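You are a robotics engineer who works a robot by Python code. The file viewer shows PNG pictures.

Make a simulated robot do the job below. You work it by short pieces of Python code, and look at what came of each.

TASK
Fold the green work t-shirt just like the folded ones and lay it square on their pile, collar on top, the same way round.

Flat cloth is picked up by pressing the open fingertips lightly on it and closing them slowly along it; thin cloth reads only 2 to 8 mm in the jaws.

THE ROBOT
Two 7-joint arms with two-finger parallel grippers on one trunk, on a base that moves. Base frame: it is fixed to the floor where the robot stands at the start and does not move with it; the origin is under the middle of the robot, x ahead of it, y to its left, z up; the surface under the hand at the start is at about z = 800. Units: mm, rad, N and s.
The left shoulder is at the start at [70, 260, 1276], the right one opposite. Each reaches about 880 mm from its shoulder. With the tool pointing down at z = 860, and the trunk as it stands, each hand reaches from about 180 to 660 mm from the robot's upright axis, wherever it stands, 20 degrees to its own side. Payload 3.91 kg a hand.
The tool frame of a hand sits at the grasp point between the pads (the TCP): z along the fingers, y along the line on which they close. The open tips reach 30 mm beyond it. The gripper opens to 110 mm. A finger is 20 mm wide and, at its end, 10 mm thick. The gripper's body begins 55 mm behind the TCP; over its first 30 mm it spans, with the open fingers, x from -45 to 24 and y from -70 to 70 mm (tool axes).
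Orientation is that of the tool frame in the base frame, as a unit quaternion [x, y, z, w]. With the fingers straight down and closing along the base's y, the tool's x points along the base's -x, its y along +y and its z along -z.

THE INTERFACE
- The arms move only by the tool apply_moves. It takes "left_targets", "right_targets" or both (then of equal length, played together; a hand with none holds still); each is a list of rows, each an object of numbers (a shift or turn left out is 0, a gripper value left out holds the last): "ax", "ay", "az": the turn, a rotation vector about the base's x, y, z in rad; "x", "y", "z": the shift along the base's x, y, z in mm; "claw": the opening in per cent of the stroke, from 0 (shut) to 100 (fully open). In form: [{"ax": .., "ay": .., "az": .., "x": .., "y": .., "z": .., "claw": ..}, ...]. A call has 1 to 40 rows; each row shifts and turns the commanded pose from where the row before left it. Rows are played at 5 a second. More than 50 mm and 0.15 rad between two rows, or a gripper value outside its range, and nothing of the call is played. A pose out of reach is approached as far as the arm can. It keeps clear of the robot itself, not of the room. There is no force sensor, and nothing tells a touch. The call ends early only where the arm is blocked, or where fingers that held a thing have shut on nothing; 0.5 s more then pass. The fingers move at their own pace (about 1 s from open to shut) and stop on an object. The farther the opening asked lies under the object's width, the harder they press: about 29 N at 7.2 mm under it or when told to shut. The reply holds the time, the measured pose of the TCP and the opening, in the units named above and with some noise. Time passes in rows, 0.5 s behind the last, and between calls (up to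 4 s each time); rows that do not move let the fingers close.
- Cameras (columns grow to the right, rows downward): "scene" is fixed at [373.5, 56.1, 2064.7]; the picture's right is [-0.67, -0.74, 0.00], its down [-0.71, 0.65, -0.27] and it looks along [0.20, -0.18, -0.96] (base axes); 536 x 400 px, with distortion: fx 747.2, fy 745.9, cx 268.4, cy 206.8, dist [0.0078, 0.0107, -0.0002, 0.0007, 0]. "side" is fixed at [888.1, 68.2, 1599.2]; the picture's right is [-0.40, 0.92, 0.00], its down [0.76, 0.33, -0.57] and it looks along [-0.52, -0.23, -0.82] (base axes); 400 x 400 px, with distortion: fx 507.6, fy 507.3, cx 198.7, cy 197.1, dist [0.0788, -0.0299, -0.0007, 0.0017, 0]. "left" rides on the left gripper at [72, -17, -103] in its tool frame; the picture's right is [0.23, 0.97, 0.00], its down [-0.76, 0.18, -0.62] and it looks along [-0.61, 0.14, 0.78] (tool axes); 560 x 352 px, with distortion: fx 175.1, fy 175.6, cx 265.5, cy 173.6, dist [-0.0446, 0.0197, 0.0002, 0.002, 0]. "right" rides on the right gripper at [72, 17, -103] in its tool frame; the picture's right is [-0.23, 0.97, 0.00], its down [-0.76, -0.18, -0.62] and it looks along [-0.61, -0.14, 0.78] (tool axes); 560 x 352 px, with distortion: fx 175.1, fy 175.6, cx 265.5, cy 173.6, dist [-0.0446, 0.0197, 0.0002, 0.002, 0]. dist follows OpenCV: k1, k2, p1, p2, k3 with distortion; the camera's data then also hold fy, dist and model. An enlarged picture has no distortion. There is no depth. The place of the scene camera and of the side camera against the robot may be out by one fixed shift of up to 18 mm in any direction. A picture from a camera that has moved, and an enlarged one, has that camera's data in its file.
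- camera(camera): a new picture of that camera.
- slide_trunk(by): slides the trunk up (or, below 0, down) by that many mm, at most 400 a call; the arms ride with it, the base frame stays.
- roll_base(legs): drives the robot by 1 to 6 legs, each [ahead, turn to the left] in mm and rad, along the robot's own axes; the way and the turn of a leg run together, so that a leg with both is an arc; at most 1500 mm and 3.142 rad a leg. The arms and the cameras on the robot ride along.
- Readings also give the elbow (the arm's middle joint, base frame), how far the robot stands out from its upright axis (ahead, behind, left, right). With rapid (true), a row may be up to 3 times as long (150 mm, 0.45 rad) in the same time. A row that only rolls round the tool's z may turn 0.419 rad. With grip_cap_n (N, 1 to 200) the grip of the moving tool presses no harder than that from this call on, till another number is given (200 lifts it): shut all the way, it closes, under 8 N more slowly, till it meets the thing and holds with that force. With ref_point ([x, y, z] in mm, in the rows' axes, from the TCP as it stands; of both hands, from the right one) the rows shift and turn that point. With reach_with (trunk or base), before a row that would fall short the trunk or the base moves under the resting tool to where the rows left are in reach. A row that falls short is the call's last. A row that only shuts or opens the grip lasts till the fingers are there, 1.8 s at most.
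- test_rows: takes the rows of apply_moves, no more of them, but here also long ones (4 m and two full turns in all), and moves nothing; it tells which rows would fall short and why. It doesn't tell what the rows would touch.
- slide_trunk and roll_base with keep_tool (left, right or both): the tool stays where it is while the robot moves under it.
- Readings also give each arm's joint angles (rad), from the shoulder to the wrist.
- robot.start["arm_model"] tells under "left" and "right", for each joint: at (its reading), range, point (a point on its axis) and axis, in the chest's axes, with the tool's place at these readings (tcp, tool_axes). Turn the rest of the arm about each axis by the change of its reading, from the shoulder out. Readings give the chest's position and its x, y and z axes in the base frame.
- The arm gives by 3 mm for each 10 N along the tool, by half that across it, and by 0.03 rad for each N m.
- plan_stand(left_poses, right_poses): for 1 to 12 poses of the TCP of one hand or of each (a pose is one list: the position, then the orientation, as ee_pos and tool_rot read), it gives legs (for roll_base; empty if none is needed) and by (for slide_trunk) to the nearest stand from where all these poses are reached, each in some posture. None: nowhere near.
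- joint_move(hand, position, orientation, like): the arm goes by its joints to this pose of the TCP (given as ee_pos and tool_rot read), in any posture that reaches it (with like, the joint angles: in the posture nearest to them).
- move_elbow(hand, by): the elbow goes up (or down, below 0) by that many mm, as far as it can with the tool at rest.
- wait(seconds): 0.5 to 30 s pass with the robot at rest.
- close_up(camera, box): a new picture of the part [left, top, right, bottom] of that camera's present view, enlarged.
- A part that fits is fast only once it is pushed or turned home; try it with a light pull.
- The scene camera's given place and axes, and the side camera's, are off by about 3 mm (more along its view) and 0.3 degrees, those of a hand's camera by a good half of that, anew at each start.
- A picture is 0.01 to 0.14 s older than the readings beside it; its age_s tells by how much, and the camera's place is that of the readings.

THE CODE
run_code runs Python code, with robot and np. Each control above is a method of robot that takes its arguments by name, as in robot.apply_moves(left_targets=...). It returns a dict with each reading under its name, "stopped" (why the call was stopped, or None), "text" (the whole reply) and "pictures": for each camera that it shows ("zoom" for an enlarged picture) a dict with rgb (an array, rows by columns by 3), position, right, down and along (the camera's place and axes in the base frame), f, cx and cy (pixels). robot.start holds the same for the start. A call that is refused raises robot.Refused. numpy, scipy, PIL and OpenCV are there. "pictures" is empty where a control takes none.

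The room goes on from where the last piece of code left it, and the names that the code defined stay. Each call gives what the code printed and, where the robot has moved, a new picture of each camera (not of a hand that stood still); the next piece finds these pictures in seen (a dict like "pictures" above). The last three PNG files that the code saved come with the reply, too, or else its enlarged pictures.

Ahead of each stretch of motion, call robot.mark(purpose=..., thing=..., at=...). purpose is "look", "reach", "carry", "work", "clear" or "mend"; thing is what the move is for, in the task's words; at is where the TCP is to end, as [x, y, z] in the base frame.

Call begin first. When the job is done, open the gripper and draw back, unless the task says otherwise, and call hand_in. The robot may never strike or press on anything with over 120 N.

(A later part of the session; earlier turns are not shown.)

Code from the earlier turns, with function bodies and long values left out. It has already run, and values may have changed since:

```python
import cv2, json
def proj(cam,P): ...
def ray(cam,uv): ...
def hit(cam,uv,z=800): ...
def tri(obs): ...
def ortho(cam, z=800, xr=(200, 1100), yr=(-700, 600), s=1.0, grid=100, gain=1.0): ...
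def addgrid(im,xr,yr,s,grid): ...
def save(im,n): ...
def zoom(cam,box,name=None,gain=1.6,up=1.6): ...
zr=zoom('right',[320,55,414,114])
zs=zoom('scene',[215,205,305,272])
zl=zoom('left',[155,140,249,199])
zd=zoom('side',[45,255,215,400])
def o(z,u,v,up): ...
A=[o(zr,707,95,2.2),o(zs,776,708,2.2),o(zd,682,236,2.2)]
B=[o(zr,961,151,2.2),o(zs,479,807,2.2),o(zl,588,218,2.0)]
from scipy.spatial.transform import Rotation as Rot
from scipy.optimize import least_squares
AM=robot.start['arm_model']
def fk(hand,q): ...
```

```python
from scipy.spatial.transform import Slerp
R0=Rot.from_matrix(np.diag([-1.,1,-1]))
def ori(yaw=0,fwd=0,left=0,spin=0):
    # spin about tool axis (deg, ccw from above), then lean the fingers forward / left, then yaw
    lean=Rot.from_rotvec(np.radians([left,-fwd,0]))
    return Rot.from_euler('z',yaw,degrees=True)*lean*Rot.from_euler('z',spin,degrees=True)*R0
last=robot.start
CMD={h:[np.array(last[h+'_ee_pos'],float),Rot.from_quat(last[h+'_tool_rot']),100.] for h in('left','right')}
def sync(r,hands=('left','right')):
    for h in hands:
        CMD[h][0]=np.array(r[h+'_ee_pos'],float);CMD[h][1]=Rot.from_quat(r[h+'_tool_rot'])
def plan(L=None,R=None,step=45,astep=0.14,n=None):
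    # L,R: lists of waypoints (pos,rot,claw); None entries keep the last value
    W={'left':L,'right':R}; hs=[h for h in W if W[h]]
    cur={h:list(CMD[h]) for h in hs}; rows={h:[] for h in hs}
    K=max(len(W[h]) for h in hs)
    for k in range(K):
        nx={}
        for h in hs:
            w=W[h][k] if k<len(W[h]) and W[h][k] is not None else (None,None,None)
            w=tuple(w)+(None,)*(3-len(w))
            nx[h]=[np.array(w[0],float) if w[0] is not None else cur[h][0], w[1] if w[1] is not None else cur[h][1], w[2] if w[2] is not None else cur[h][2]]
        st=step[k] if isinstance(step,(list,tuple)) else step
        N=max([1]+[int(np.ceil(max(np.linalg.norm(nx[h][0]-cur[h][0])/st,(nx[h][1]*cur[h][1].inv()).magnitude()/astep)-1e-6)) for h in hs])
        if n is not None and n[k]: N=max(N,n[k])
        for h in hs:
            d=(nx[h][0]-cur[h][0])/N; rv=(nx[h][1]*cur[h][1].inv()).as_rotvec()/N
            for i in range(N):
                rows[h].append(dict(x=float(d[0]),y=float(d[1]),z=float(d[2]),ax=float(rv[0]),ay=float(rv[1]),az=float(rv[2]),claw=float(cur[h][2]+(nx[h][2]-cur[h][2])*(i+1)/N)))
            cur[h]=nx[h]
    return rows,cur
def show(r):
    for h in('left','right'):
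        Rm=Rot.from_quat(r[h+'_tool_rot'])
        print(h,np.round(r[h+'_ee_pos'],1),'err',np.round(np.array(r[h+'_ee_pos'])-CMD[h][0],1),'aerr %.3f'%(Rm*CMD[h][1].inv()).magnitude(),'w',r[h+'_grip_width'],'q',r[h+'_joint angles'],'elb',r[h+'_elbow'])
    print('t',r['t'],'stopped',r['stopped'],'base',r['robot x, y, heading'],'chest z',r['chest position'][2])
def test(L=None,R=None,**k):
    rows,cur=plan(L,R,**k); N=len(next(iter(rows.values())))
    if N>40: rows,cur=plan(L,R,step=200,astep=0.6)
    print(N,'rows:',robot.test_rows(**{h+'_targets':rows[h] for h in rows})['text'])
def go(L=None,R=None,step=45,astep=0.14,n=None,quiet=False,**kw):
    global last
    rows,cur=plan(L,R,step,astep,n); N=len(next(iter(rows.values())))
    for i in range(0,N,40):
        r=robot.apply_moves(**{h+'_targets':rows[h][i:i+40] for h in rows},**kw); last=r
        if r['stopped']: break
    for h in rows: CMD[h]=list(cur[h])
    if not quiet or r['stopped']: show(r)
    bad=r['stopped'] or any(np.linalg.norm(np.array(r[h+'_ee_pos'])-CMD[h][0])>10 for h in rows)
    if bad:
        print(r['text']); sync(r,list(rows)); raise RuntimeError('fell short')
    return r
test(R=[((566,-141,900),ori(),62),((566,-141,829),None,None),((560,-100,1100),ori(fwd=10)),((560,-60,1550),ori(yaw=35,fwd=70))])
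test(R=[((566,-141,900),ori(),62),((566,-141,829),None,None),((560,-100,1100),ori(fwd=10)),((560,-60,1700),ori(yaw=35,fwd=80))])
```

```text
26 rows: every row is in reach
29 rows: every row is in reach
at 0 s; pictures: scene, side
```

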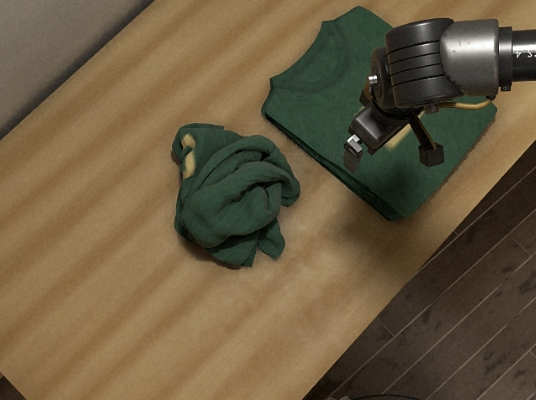

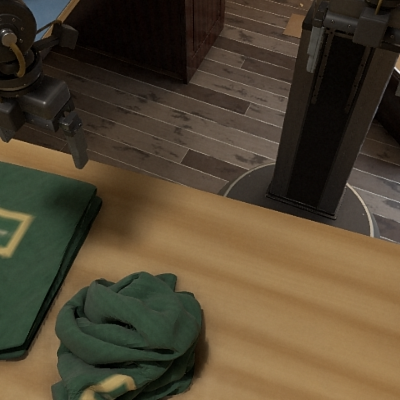

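```python
robot.mark(purpose='reach',thing='corner of the green t-shirt',at=[568,-141,829])
r=go(R=[((560,-165,950),ori(),70),((566,-141,880),ori(),60)])
z=zoom('right',[190,60,380,220],'a.png',gain=1.4)
```

```text
left [ 314.2   47.  1143. ] err [ 0.5  0.3 -0.5] aerr 0.002 w 110.0 q [2.264, 0.08, -1.772, 2.354, -0.97, 0.386, -2.388] elb [366.0, 260.0, 1515.0]
right [ 565.8 -140.6  879.8] err [-0.2  0.4 -0.2] aerr 0.003 w 66.1 q [1.546, 0.209, -2.056, 1.361, -1.087, 0.075, 2.747] elb [445.0, -312.0, 1253.0]
t 1.9 stopped None base [0.7, 2.5, -0.001] chest z 1276.8
at 2 s; pictures: scene, right, side, a.png
```

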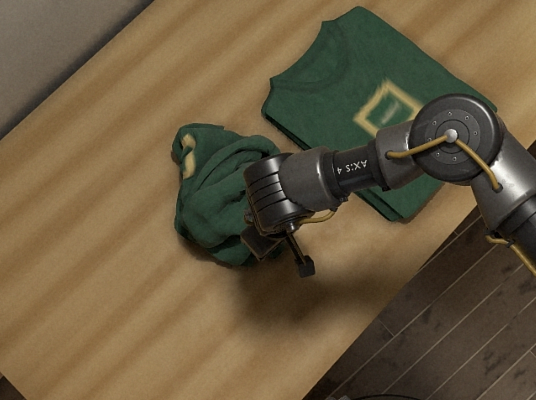

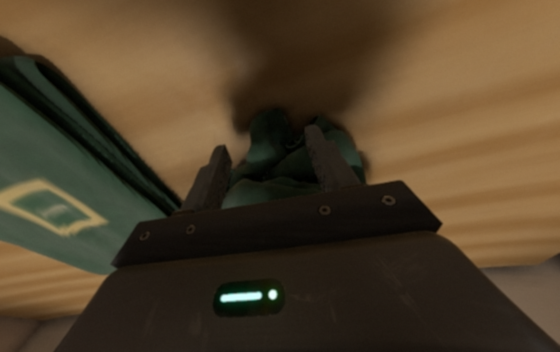

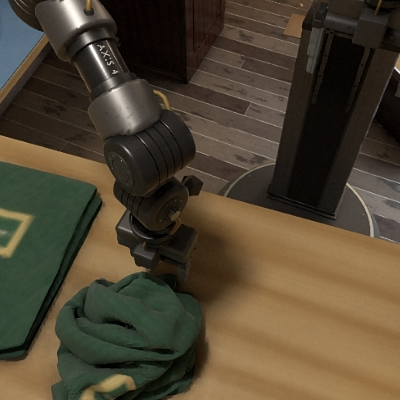

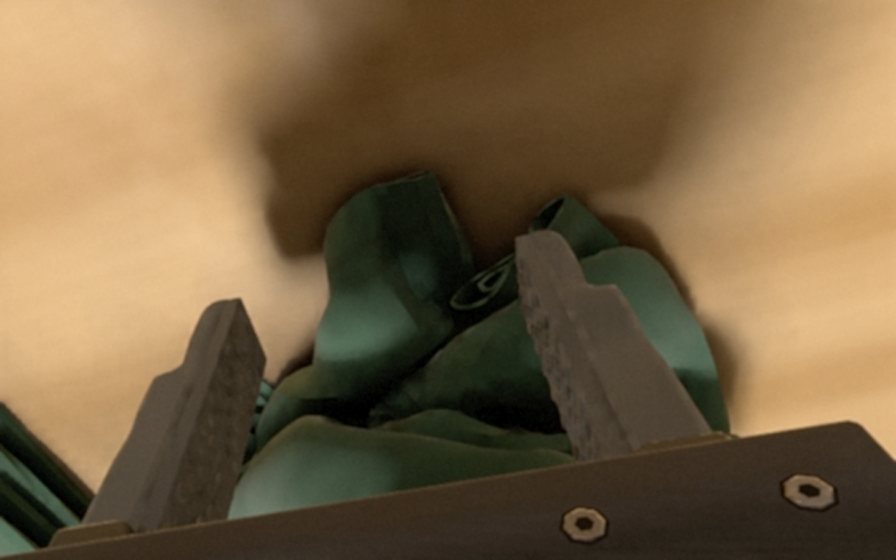

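```python
def bright(z,gain=1.6,up=1.6,gam=0.7):
    im=np.clip((z['rgb']/255.)**gam*gain*255,0,255).astype(np.uint8)
    return cv2.resize(im,None,fx=up,fy=up,interpolation=cv2.INTER_CUBIC)
def tips(im,cam,up,pos,rot,w,col=(255,0,0)):
    for s in(-1,1):
        c=[np.array(pos)+rot.apply([a,s*(w/2+b),30]) for a,b in((-10,0),(10,0),(10,10),(-10,10))]
        uv=(proj(cam,np.array(c))+.5)*up-.5
        cv2.polylines(im,[uv.round().astype(np.int32)],True,col,1)
im=bright(z,1.6,1.6); tips(im,z,1.6,(568,-142,830),ori(),60); tips(im,z,1.6,last['right_ee_pos'],Rot.from_quat(last['right_tool_rot']),66,(0,0,255)); save(im,'a.png')
print(tri([o(z,432,171,1.6),o(zr,707,95,2.2)]),tri([o(z,568,196,1.6),o(zr,961,151,2.2),o(zl,588,218,2.0)]))
z2=zoom('right',[0,40,190,240]); save(bright(z2,1.7,2.2),'b.png')
z3=zoom('right',[0,45,94,115]); save(bright(z3,1.9,2.0),'c.png')
```

```text
(array([ 550.61909952, -122.07839153,  807.69352075]), [0.2, 0.2]) (array([566.56089221, -84.99308628, 807.53603454]), [0.6, 0.6, 0.3])
at 2 s; pictures: a.png, b.png, c.png
```

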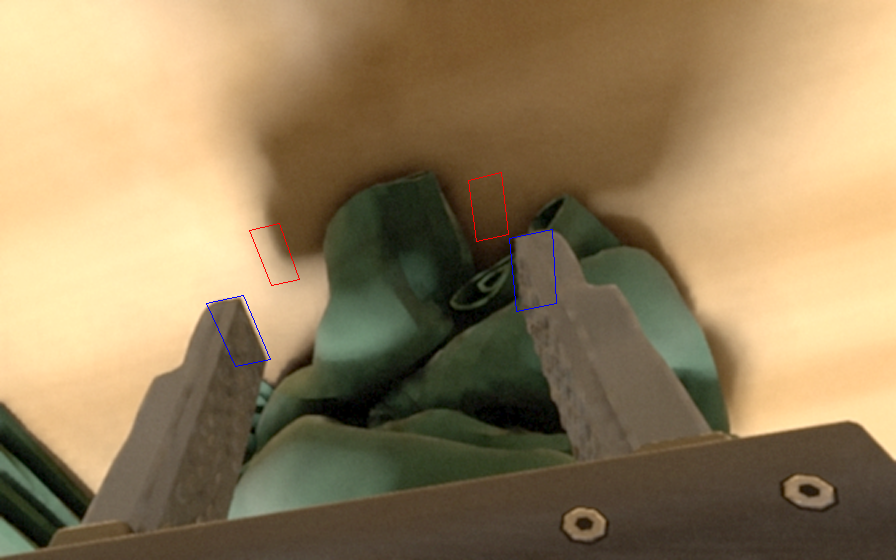

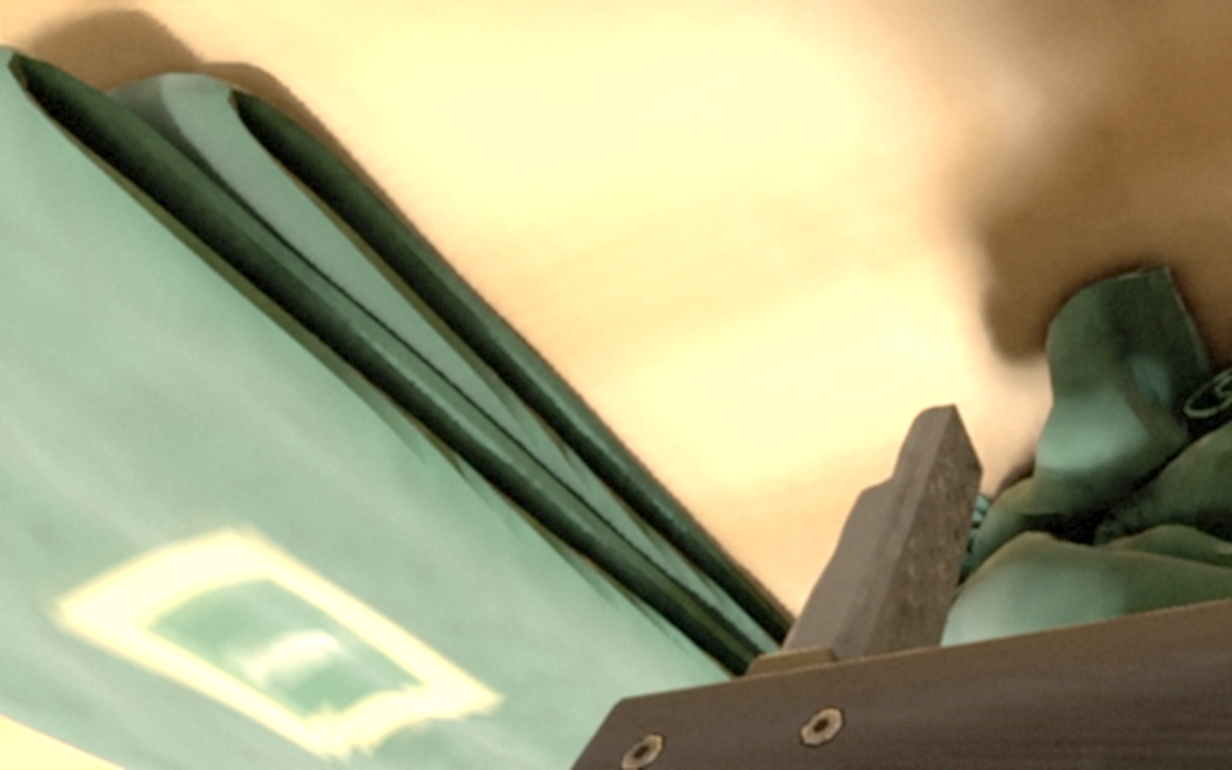

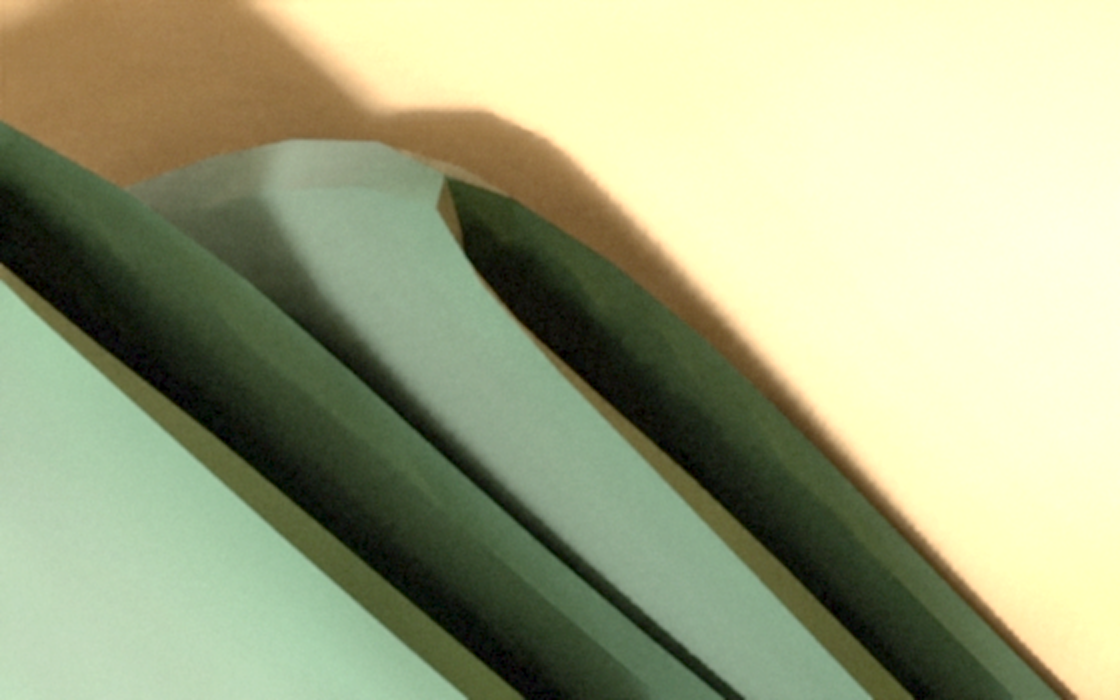

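```python
r=go(R=[((570,-141,842),None,55),((570,-141,830),None,55)],step=[30,6])
r=go(R=[(None,None,0),(None,None,0)],n=[6,2])
z=zoom('right',[190,60,380,220],'a.png',gain=1.8)
```

```text
left [ 314.    46.7 1143.3] err [ 0.3  0.  -0.2] aerr 0.000 w 110.0 q [2.265, 0.08, -1.772, 2.354, -0.97, 0.387, -2.388] elb [366.0, 260.0, 1515.0]
right [ 570.2 -140.8  830.1] err [0.2 0.2 0.1] aerr 0.003 w 60.2 q [1.449, 0.173, -2.082, 1.227, -1.03, 0.058, 2.674] elb [443.0, -299.0, 1216.0]
t 3.2 stopped None base [0.7, 2.5, -0.001] chest z 1276.8
left [ 313.8   46.7 1143.3] err [ 0.1  0.  -0.2] aerr 0.000 w 110.0 q [2.265, 0.08, -1.772, 2.354, -0.97, 0.387, -2.388] elb [366.0, 260.0, 1515.0]
right [ 569.9 -140.8  830. ] err [-0.1  0.2  0. ] aerr 0.002 w 4.9 q [1.447, 0.175, -2.08, 1.229, -1.03, 0.056, 2.672] elb [443.0, -299.0, 1215.0]
t 6.8 stopped None base [0.7, 2.5, -0.001] chest z 1276.7
at 7 s; pictures: scene, right, side, a.png
```

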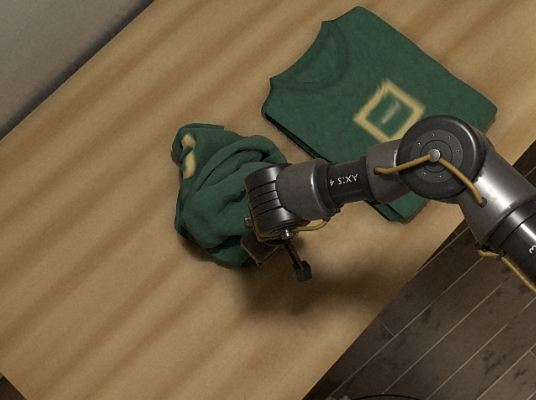

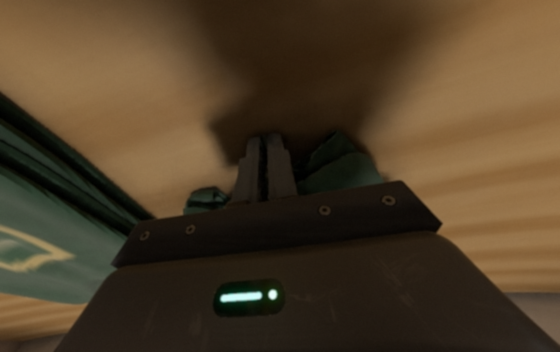

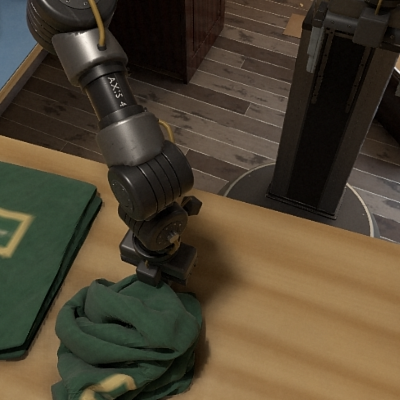

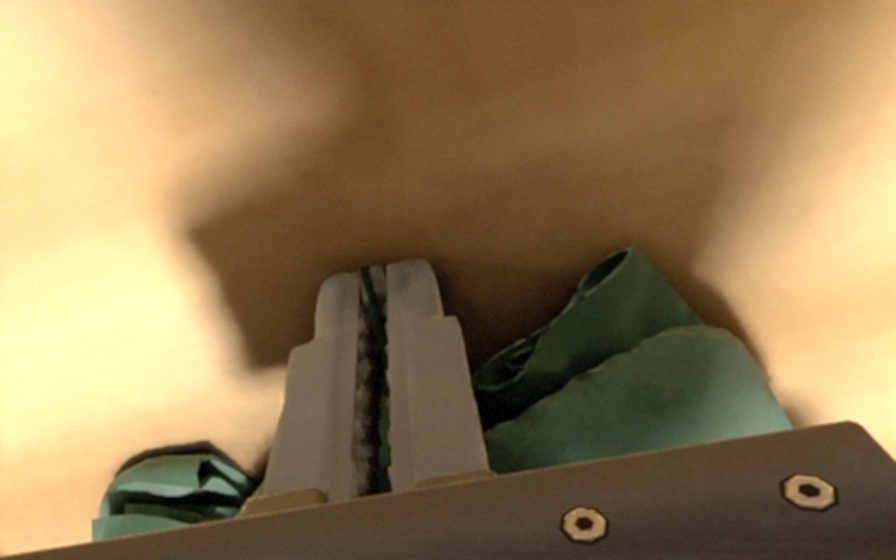

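```python
robot.mark(purpose='work',thing='green t-shirt: lift it to let it hang out',at=[560,-50,1600])
r=go(R=[((550,-125,900),ori(fwd=5)),((560,-60,1150),ori(yaw=10,fwd=25)),((560,-50,1600),ori(yaw=35,fwd=70))],step=[25,35,40])
```

```text
left [ 313.8   46.9 1143.3] err [ 0.1  0.2 -0.2] aerr 0.000 w 110.0 q [2.267, 0.082, -1.77, 2.354, -0.97, 0.391, -2.388] elb [365.0, 261.0, 1514.0]
right [ 558.9  -50.4 1600.7] err [-1.1 -0.4  0.7] aerr 0.003 w 4.8 q [2.484, 0.401, -1.45, 1.471, -1.084, 0.077, 2.356] elb [287.0, -380.0, 1563.0]
t 11.8 stopped None base [0.7, 2.5, -0.001] chest z 1275.4
at 12 s; pictures: scene, right, side
```

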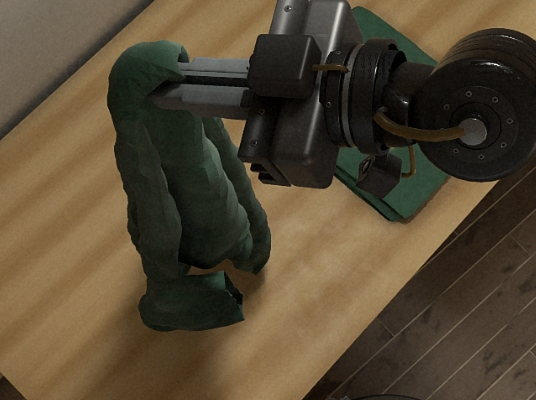

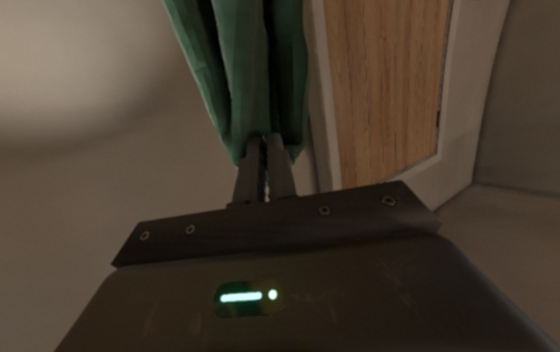

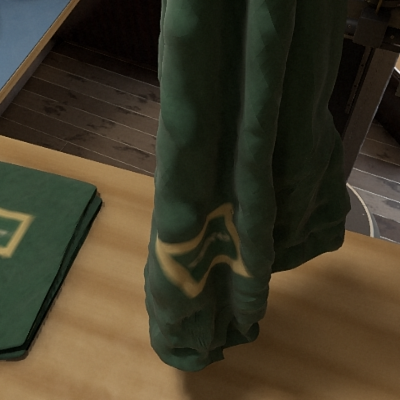

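```python
za=zoom('side',[120,0,380,400]); save(bright(za,1.7,2.4),'a.png')
zb=zoom('scene',[90,30,300,345]); save(bright(zb,1.7,2.4),'b.png')
zc=robot.camera(camera='left')['pictures']['left']; save(bright(zc,1.3,2.0),'c.png')
```

```text
at 15 s; pictures: a.png, b.png, c.png
```

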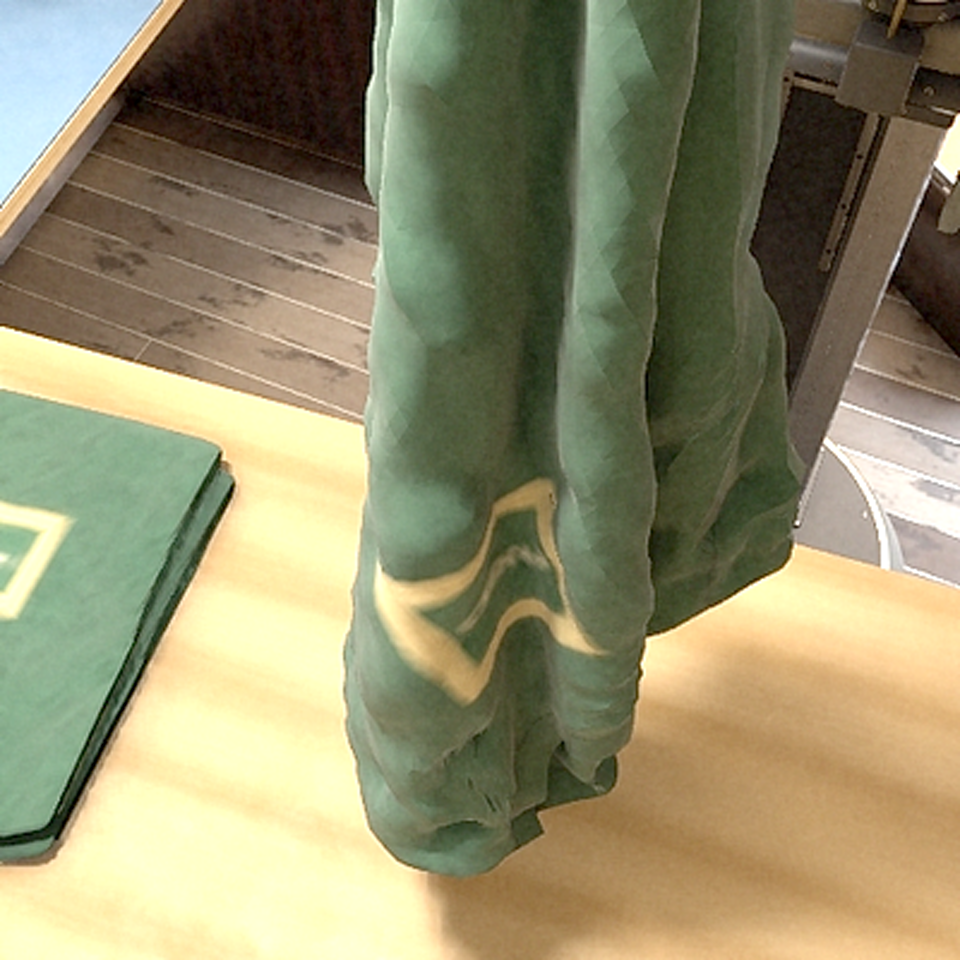

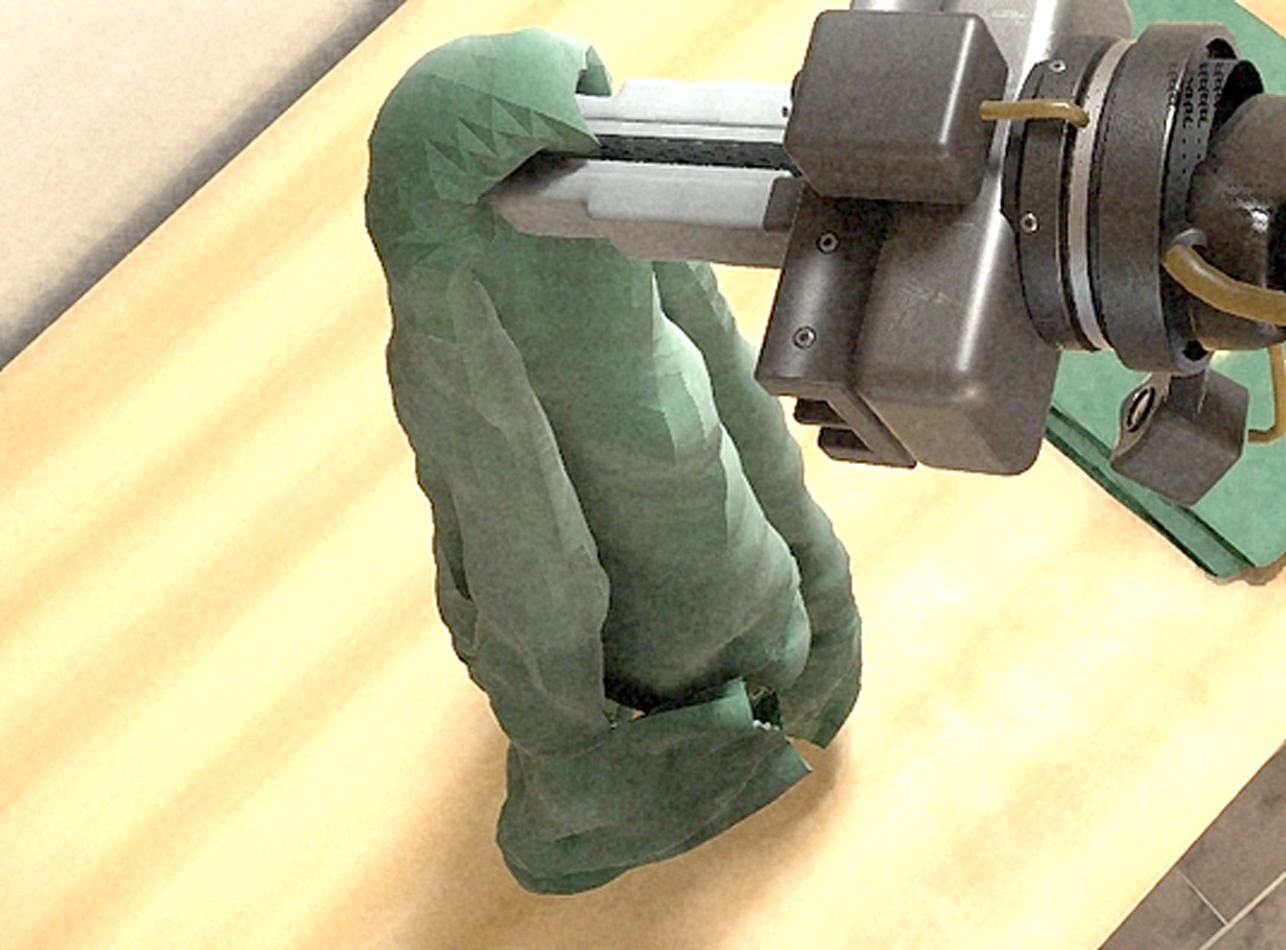

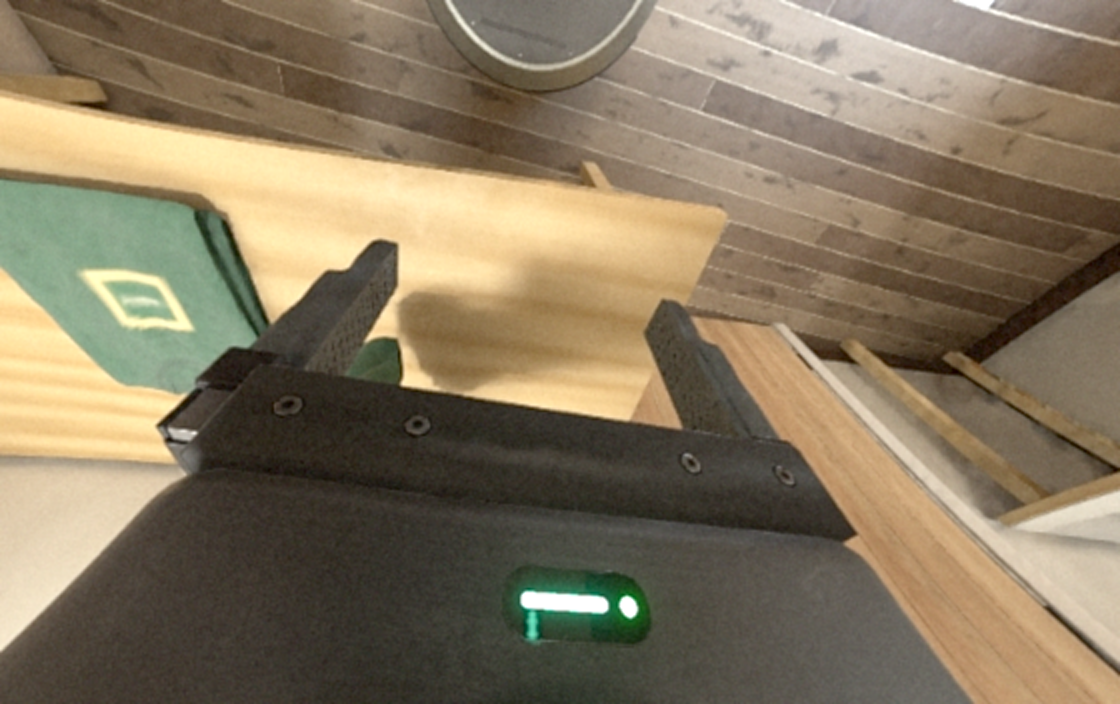

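```python
import time
zb=zoom('scene',[130,225,290,345]); save(bright(zb,1.9,2.2),'a.png')
za=zoom('side',[230,90,370,290]); save(bright(za,2.0,2.4),'b.png')
zc=zoom('right',[140,0,340,180]); save(bright(zc,1.7,2.0),'c.png')
sc=seen['scene']; sd=seen['side']
for uv in [(255,273),(243,320),(145,325),(180,278)]:
    print(uv,[hit(sc,uv,z).round().tolist() for z in (900,1000,1100,1200)])
for uv in [(343,240),(275,272),(190,372)]:
    print(uv,[hit(sd,uv,z).round().tolist() for z in (850,900,1000,1100)])
print('column',[hit(sd,uv,z).round() for uv in [(268,197),(335,218)] for z in (200,300)])
```

```text
(255, 273) [[548.0, -74.0, 900.0], [533.0, -63.0, 1000.0], [518.0, -52.0, 1100.0], [503.0, -40.0, 1200.0]]
(243, 320) [[506.0, -11.0, 900.0], [495.0, -5.0, 1000.0], [483.0, 1.0, 1100.0], [472.0, 7.0, 1200.0]]
(145, 325) [[602.0, 107.0, 900.0], [583.0, 103.0, 1000.0], [563.0, 98.0, 1100.0], [543.0, 94.0, 1200.0]]
(180, 278) [[622.0, 19.0, 900.0], [601.0, 22.0, 1000.0], [579.0, 25.0, 1100.0], [558.0, 29.0, 1200.0]]
(343, 240) [[401.0, 120.0, 850.0], [433.0, 116.0, 900.0], [498.0, 109.0, 1000.0], [563.0, 102.0, 1100.0]]
(275, 272) [[503.0, 35.0, 850.0], [529.0, 37.0, 900.0], [580.0, 41.0, 1000.0], [631.0, 46.0, 1100.0]]
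(190, 372) [[702.0, -27.0, 850.0], [715.0, -21.0, 900.0], [739.0, -8.0, 1000.0], [764.0, 5.0, 1100.0]]
column [array([ -84., -104.,  200.]), array([-14., -92., 300.]), array([-92., 120., 200.]), array([-22., 117., 300.])]
at 15 s; pictures: a.png, b.png, c.png
```

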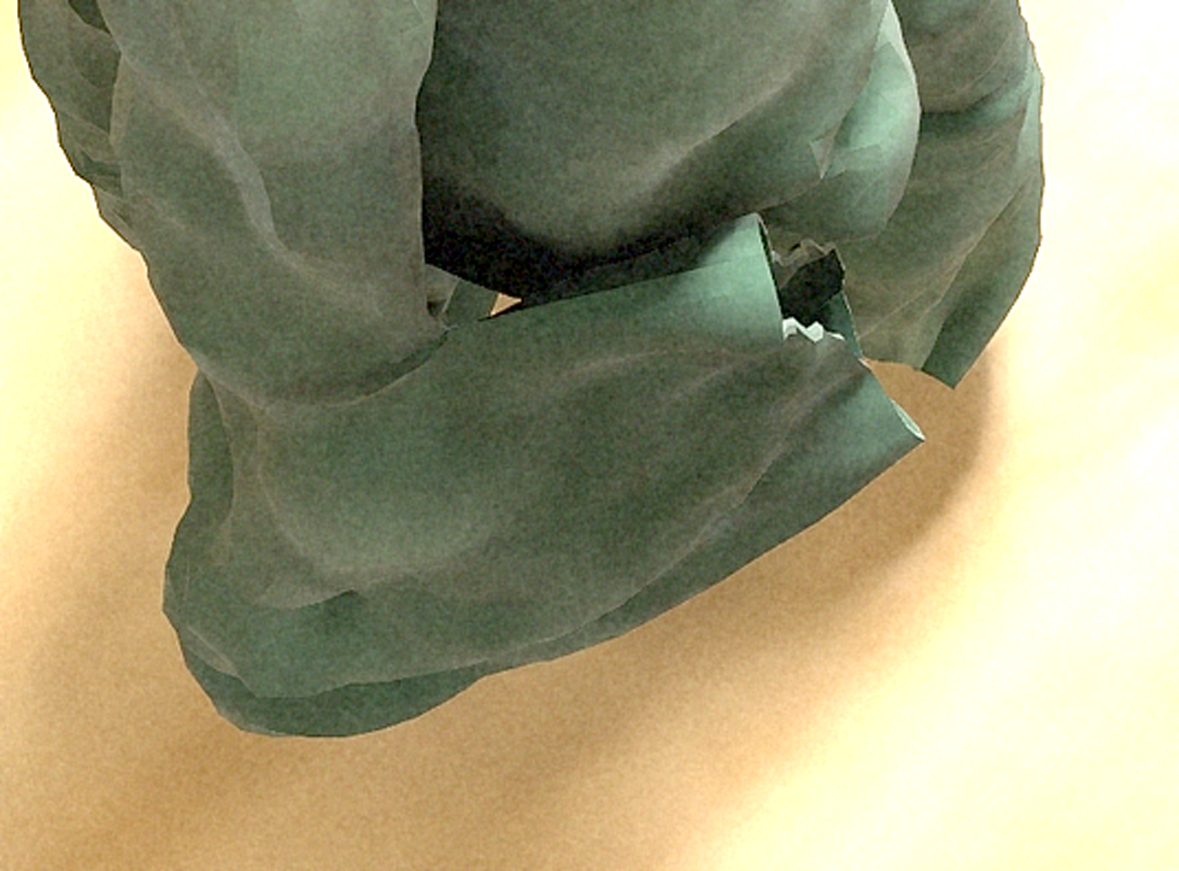

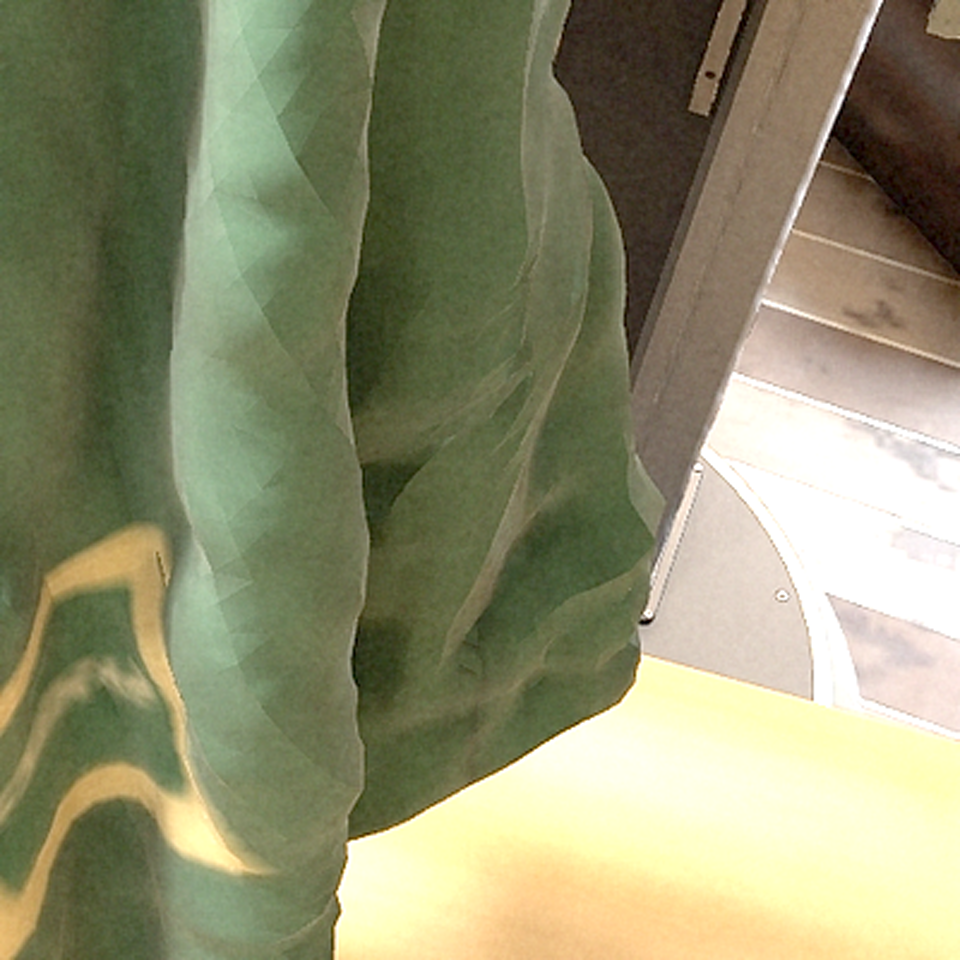

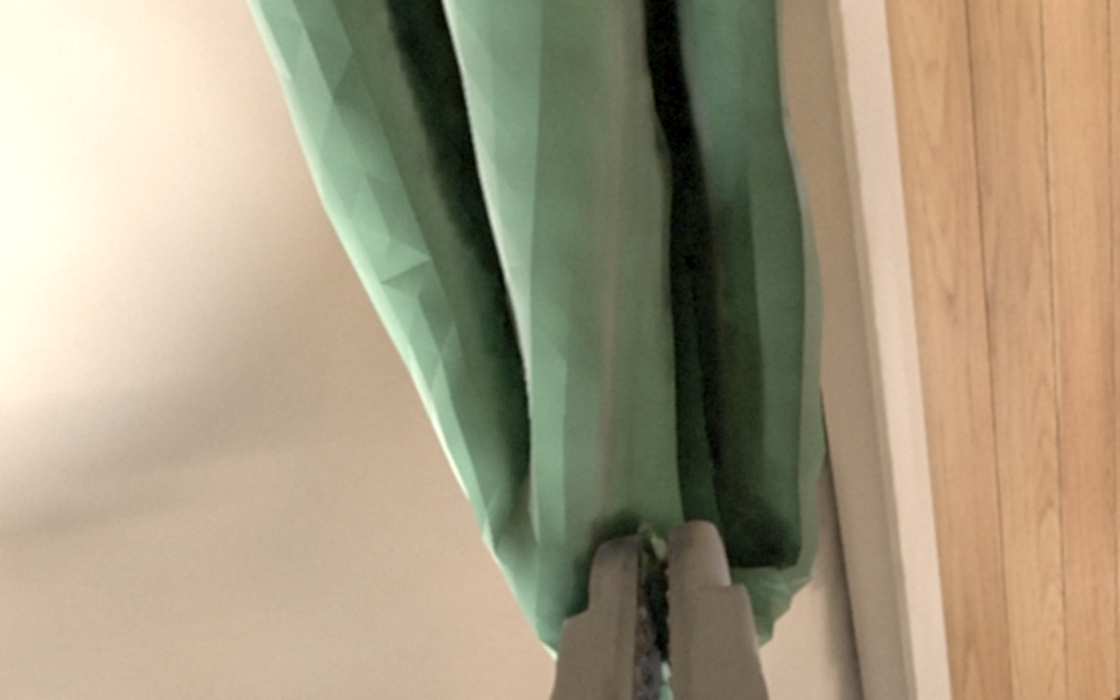

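```python
Lw=[((370,180,1130),ori(yaw=-30,fwd=40)),((480,270,1090),ori(yaw=-65,fwd=90),60)]
Rw=[((560,-50,1650),ori(yaw=35,fwd=70)),((560,-50,1700),ori(yaw=35,fwd=70))]
test(L=Lw,R=Rw)
test(L=Lw+[((550,100,1160),ori(yaw=-65,fwd=120),60)],R=Rw)
test(L=Lw+[((550,100,1160),ori(yaw=-90,fwd=130),60)],R=Rw)
```

```text
15 rows: left hand would fall short: row 2, 3, 4, 5, 6, 7, 8, 9, 10, 11, 12, 13, 14, 15 (row 2: joint 4 at its end (1 is at the shoulder); short by 4.0 mm and 0.017 rad; another posture of the arm reaches the last pose; with reach_with the robot looks for a place from which the rows are in reach)
20 rows: left hand would fall short: row 2, 3, 4, 5, 6, 7, 8, 9, 10, 11, 12, 13, 14, 15 (row 2: joint 4 at its end (1 is at the shoulder); short by 4.0 mm and 0.017 rad; another posture of the arm reaches the last pose; with reach_with the robot looks for a place from which the rows are in reach)
21 rows: left hand would fall short: row 2, 3, 4, 5, 6, 7, 8, 9, 10, 11, 12, 13, 14, 15, 20, 21 (row 2: joint 4 at its end (1 is at the shoulder); short by 4.0 mm and 0.017 rad; another posture of the arm reaches the last pose; with reach_with the robot looks for a place from which the rows are in reach)
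at 15 s; pictures: scene, side
```

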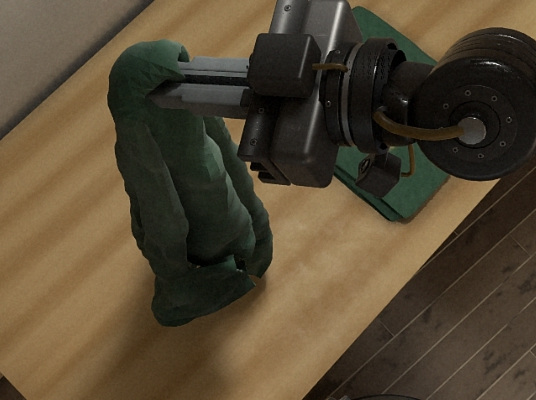

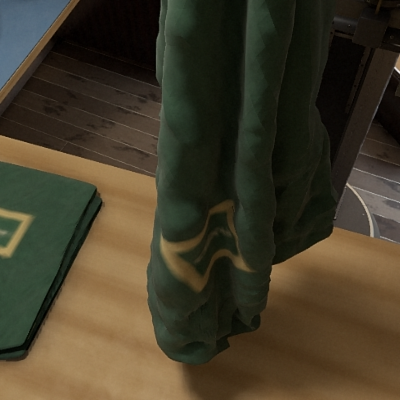

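```python
def ik(hand,pos,rot,chest=(0,0,1276),head=0,q0=None,tries=12,seed=0):
    m=AM[hand]; lo,hi=np.array(m['range']).T
    Rb=Rot.from_euler('z',head); p=Rb.inv().apply(np.array(pos,float)-np.array(chest)); Rt=(Rb.inv()*rot).as_matrix()
    mid=(lo+hi)/2; hw=(hi-lo)/2; rng=np.random.default_rng(seed); best=None
    def f(q,w):
        P,Rm,_=fk(hand,q)
        return np.r_[(P-p)/100,Rot.from_matrix(Rm@Rt.T).as_rotvec(),w*((q-mid)/hw)**5]
    for t in range(tries):
        s=np.clip(q0,lo+.01,hi-.01) if (q0 is not None and t==0) else mid+hw*rng.uniform(-.8,.8,7)
        r=least_squares(f,s,bounds=(lo,hi),args=(0.03,),max_nfev=60)
        e=np.linalg.norm(r.fun[:6]); mg=np.min(np.minimum(r.x-lo,hi-r.x))
        sc=(e>0.02)*(10+e)-mg
        if best is None or sc<best[0]: best=(sc,r.x,e,mg)
    return best[1].round(2),round(best[2],3),round(best[3],2),(Rb.apply(fk(hand,best[1])[2][3])+chest).round()
for Lw in ([((440,260,1110),ori(yaw=-25,fwd=15)),((540,320,1090),ori(yaw=-60,fwd=55)),((540,290,1090),ori(yaw=-75,fwd=90),60)],
           [((440,280,1060),ori(yaw=-40,fwd=15)),((540,340,1040),ori(yaw=-70,fwd=55)),((560,290,1090),ori(yaw=-80,fwd=95),60)]):
    test(L=Lw)
    test(L=Lw+[((560,100,1160),ori(yaw=-80,fwd=125),60)])
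print(ik('left',(560,100,1160),ori(yaw=-80,fwd=125)))
print(ik('left',(540,290,1090),ori(yaw=-75,fwd=90)))
```

```text
18 rows: left hand would fall short: row 4, 5, 6, 7, 8, 9, 10, 11, 12, 13, 14, 15, 16, 17, 18 (row 4: joint 7 at its end (1 is at the shoulder); short by 17.0 mm and 0.035 rad; another posture of the arm reaches the last pose; with reach_with the robot looks for a place from which the rows are in reach)
23 rows: left hand would fall short: row 4, 5, 6, 7, 8, 9, 10, 11, 12, 13, 14, 15, 16, 17, 18 (row 4: joint 7 at its end (1 is at the shoulder); short by 17.0 mm and 0.035 rad; another posture of the arm reaches the last pose; with reach_with the robot looks for a place from which the rows are in reach)
20 rows: left hand would fall short: row 4, 5, 6, 7, 8, 9, 10, 11, 12, 13, 14, 15, 16, 17, 18, 19, 20 (row 4: joint 4, 5, 7 at its end (1 is at the shoulder); short by 21.0 mm and 0.052 rad; another posture of the arm reaches the last pose; with reach_with the robot looks for a place from which the rows are in reach)
25 rows: left hand would fall short: row 4, 5, 6, 7, 8, 9, 10, 11, 12, 13, 14, 15, 16, 17, 18, 19, 20 (row 4: joint 4, 5, 7 at its end (1 is at the shoulder); short by 21.0 mm and 0.052 rad; another posture of the arm reaches the last pose; with reach_with the robot looks for a place from which the rows are in reach)
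(array([ 0.81,  0.64, -1.19,  1.64,  0.42,  0.74,  1.29]), np.float64(0.0), np.float64(0.88), array([ 311.,  463., 1065.]))
(array([ 0.58,  1.02, -0.58,  1.66, -0.61,  0.78,  0.92]), np.float64(0.0), np.float64(0.86), array([ 208.,  574., 1112.]))
at 15 s; pictures: scene, side
```

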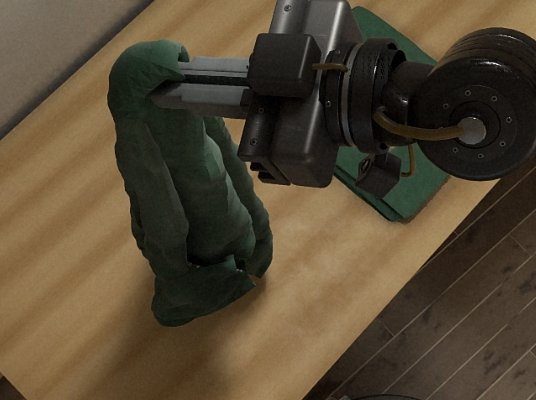

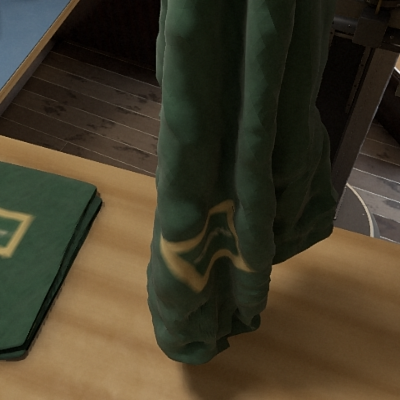

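```python
for Lw in ([((440,250,1140),ori(yaw=-75,fwd=15,spin=115)),((520,320,1170),ori(yaw=-75,fwd=55,spin=160),70),((520,310,1180),ori(yaw=-75,fwd=90,spin=180),60)],):
    test(L=Lw,R=Rw)
    test(L=Lw+[((540,200,1120),ori(yaw=-80,fwd=115,spin=180),60),((560,100,1160),ori(yaw=-80,fwd=125,spin=180),60)])
    test(L=Lw+[((540,200,1120),ori(yaw=-80,fwd=115,spin=180),60),((560,100,1160),ori(yaw=-80,fwd=125,spin=180),60),((560,100,1300),ori(yaw=-80,fwd=100,spin=270),60),((560,50,1600),ori(yaw=-70,fwd=70,spin=360),60)])
```

```text
20 rows: every row is in reach
27 rows: every row is in reach
51 rows: every row is in reach
at 15 s; pictures: scene, side
```

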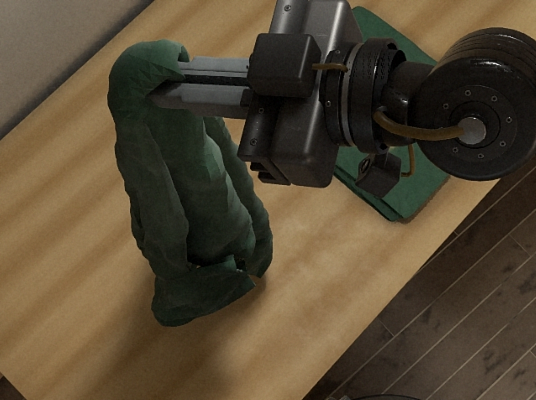

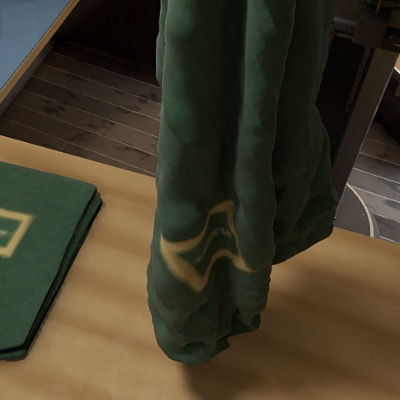

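```python
robot.mark(purpose='reach',thing='shoulder of the green t-shirt',at=[520,300,1170])
Lw=[((440,250,1140),ori(yaw=-75,fwd=15,spin=115)),((520,320,1170),ori(yaw=-75,fwd=55,spin=160),70),((520,300,1165),ori(yaw=-75,fwd=97,spin=180),60)]
r=go(L=Lw,R=Rw)
```

```text
left [ 520.8  301.3 1165.5] err [0.8 1.3 0.5] aerr 0.004 w 66.1 q [1.318, 1.26, -1.745, 1.794, 0.401, 0.81, -1.679] elb [209.0, 611.0, 1234.0]
right [ 560.   -50.3 1699.1] err [ 0.  -0.3 -0.9] aerr 0.001 w 4.8 q [2.63, 0.209, -1.524, 0.941, -1.152, 0.33, 2.112] elb [253.0, -309.0, 1605.0]
t 19.5 stopped None base [0.7, 2.5, -0.001] chest z 1275.2
at 20 s; pictures: scene, right, left, side
```

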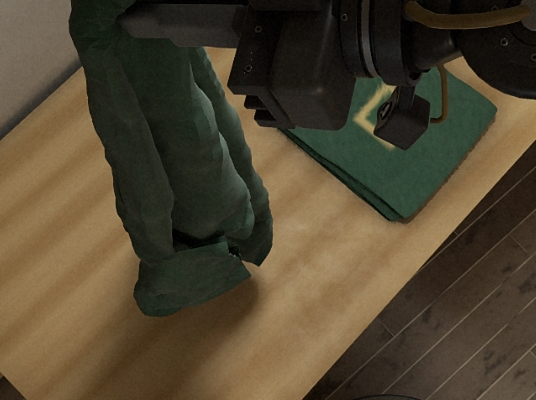

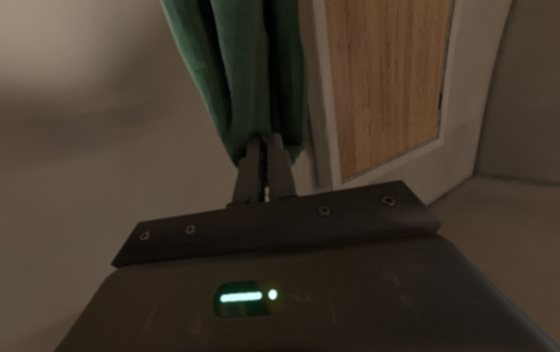

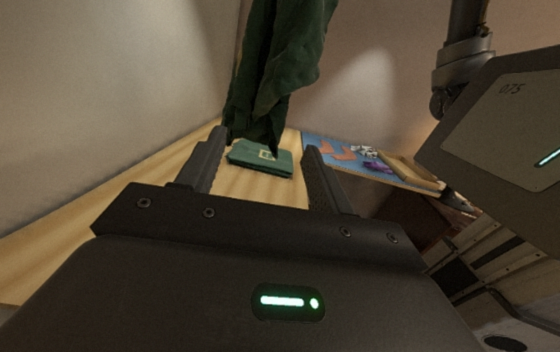

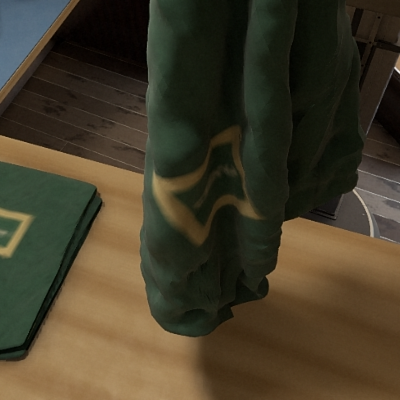

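```python
za=zoom('left',[200,0,350,165]); save(bright(za,2.2,2.8),'a.png')
zb=zoom('side',[200,40,385,300]); save(bright(zb,2.2,2.4),'b.png')
zc=zoom('scene',[115,205,285,330]); save(bright(zc,2.2,2.2),'c.png')
```

```text
at 20 s; pictures: a.png, b.png, c.png
```

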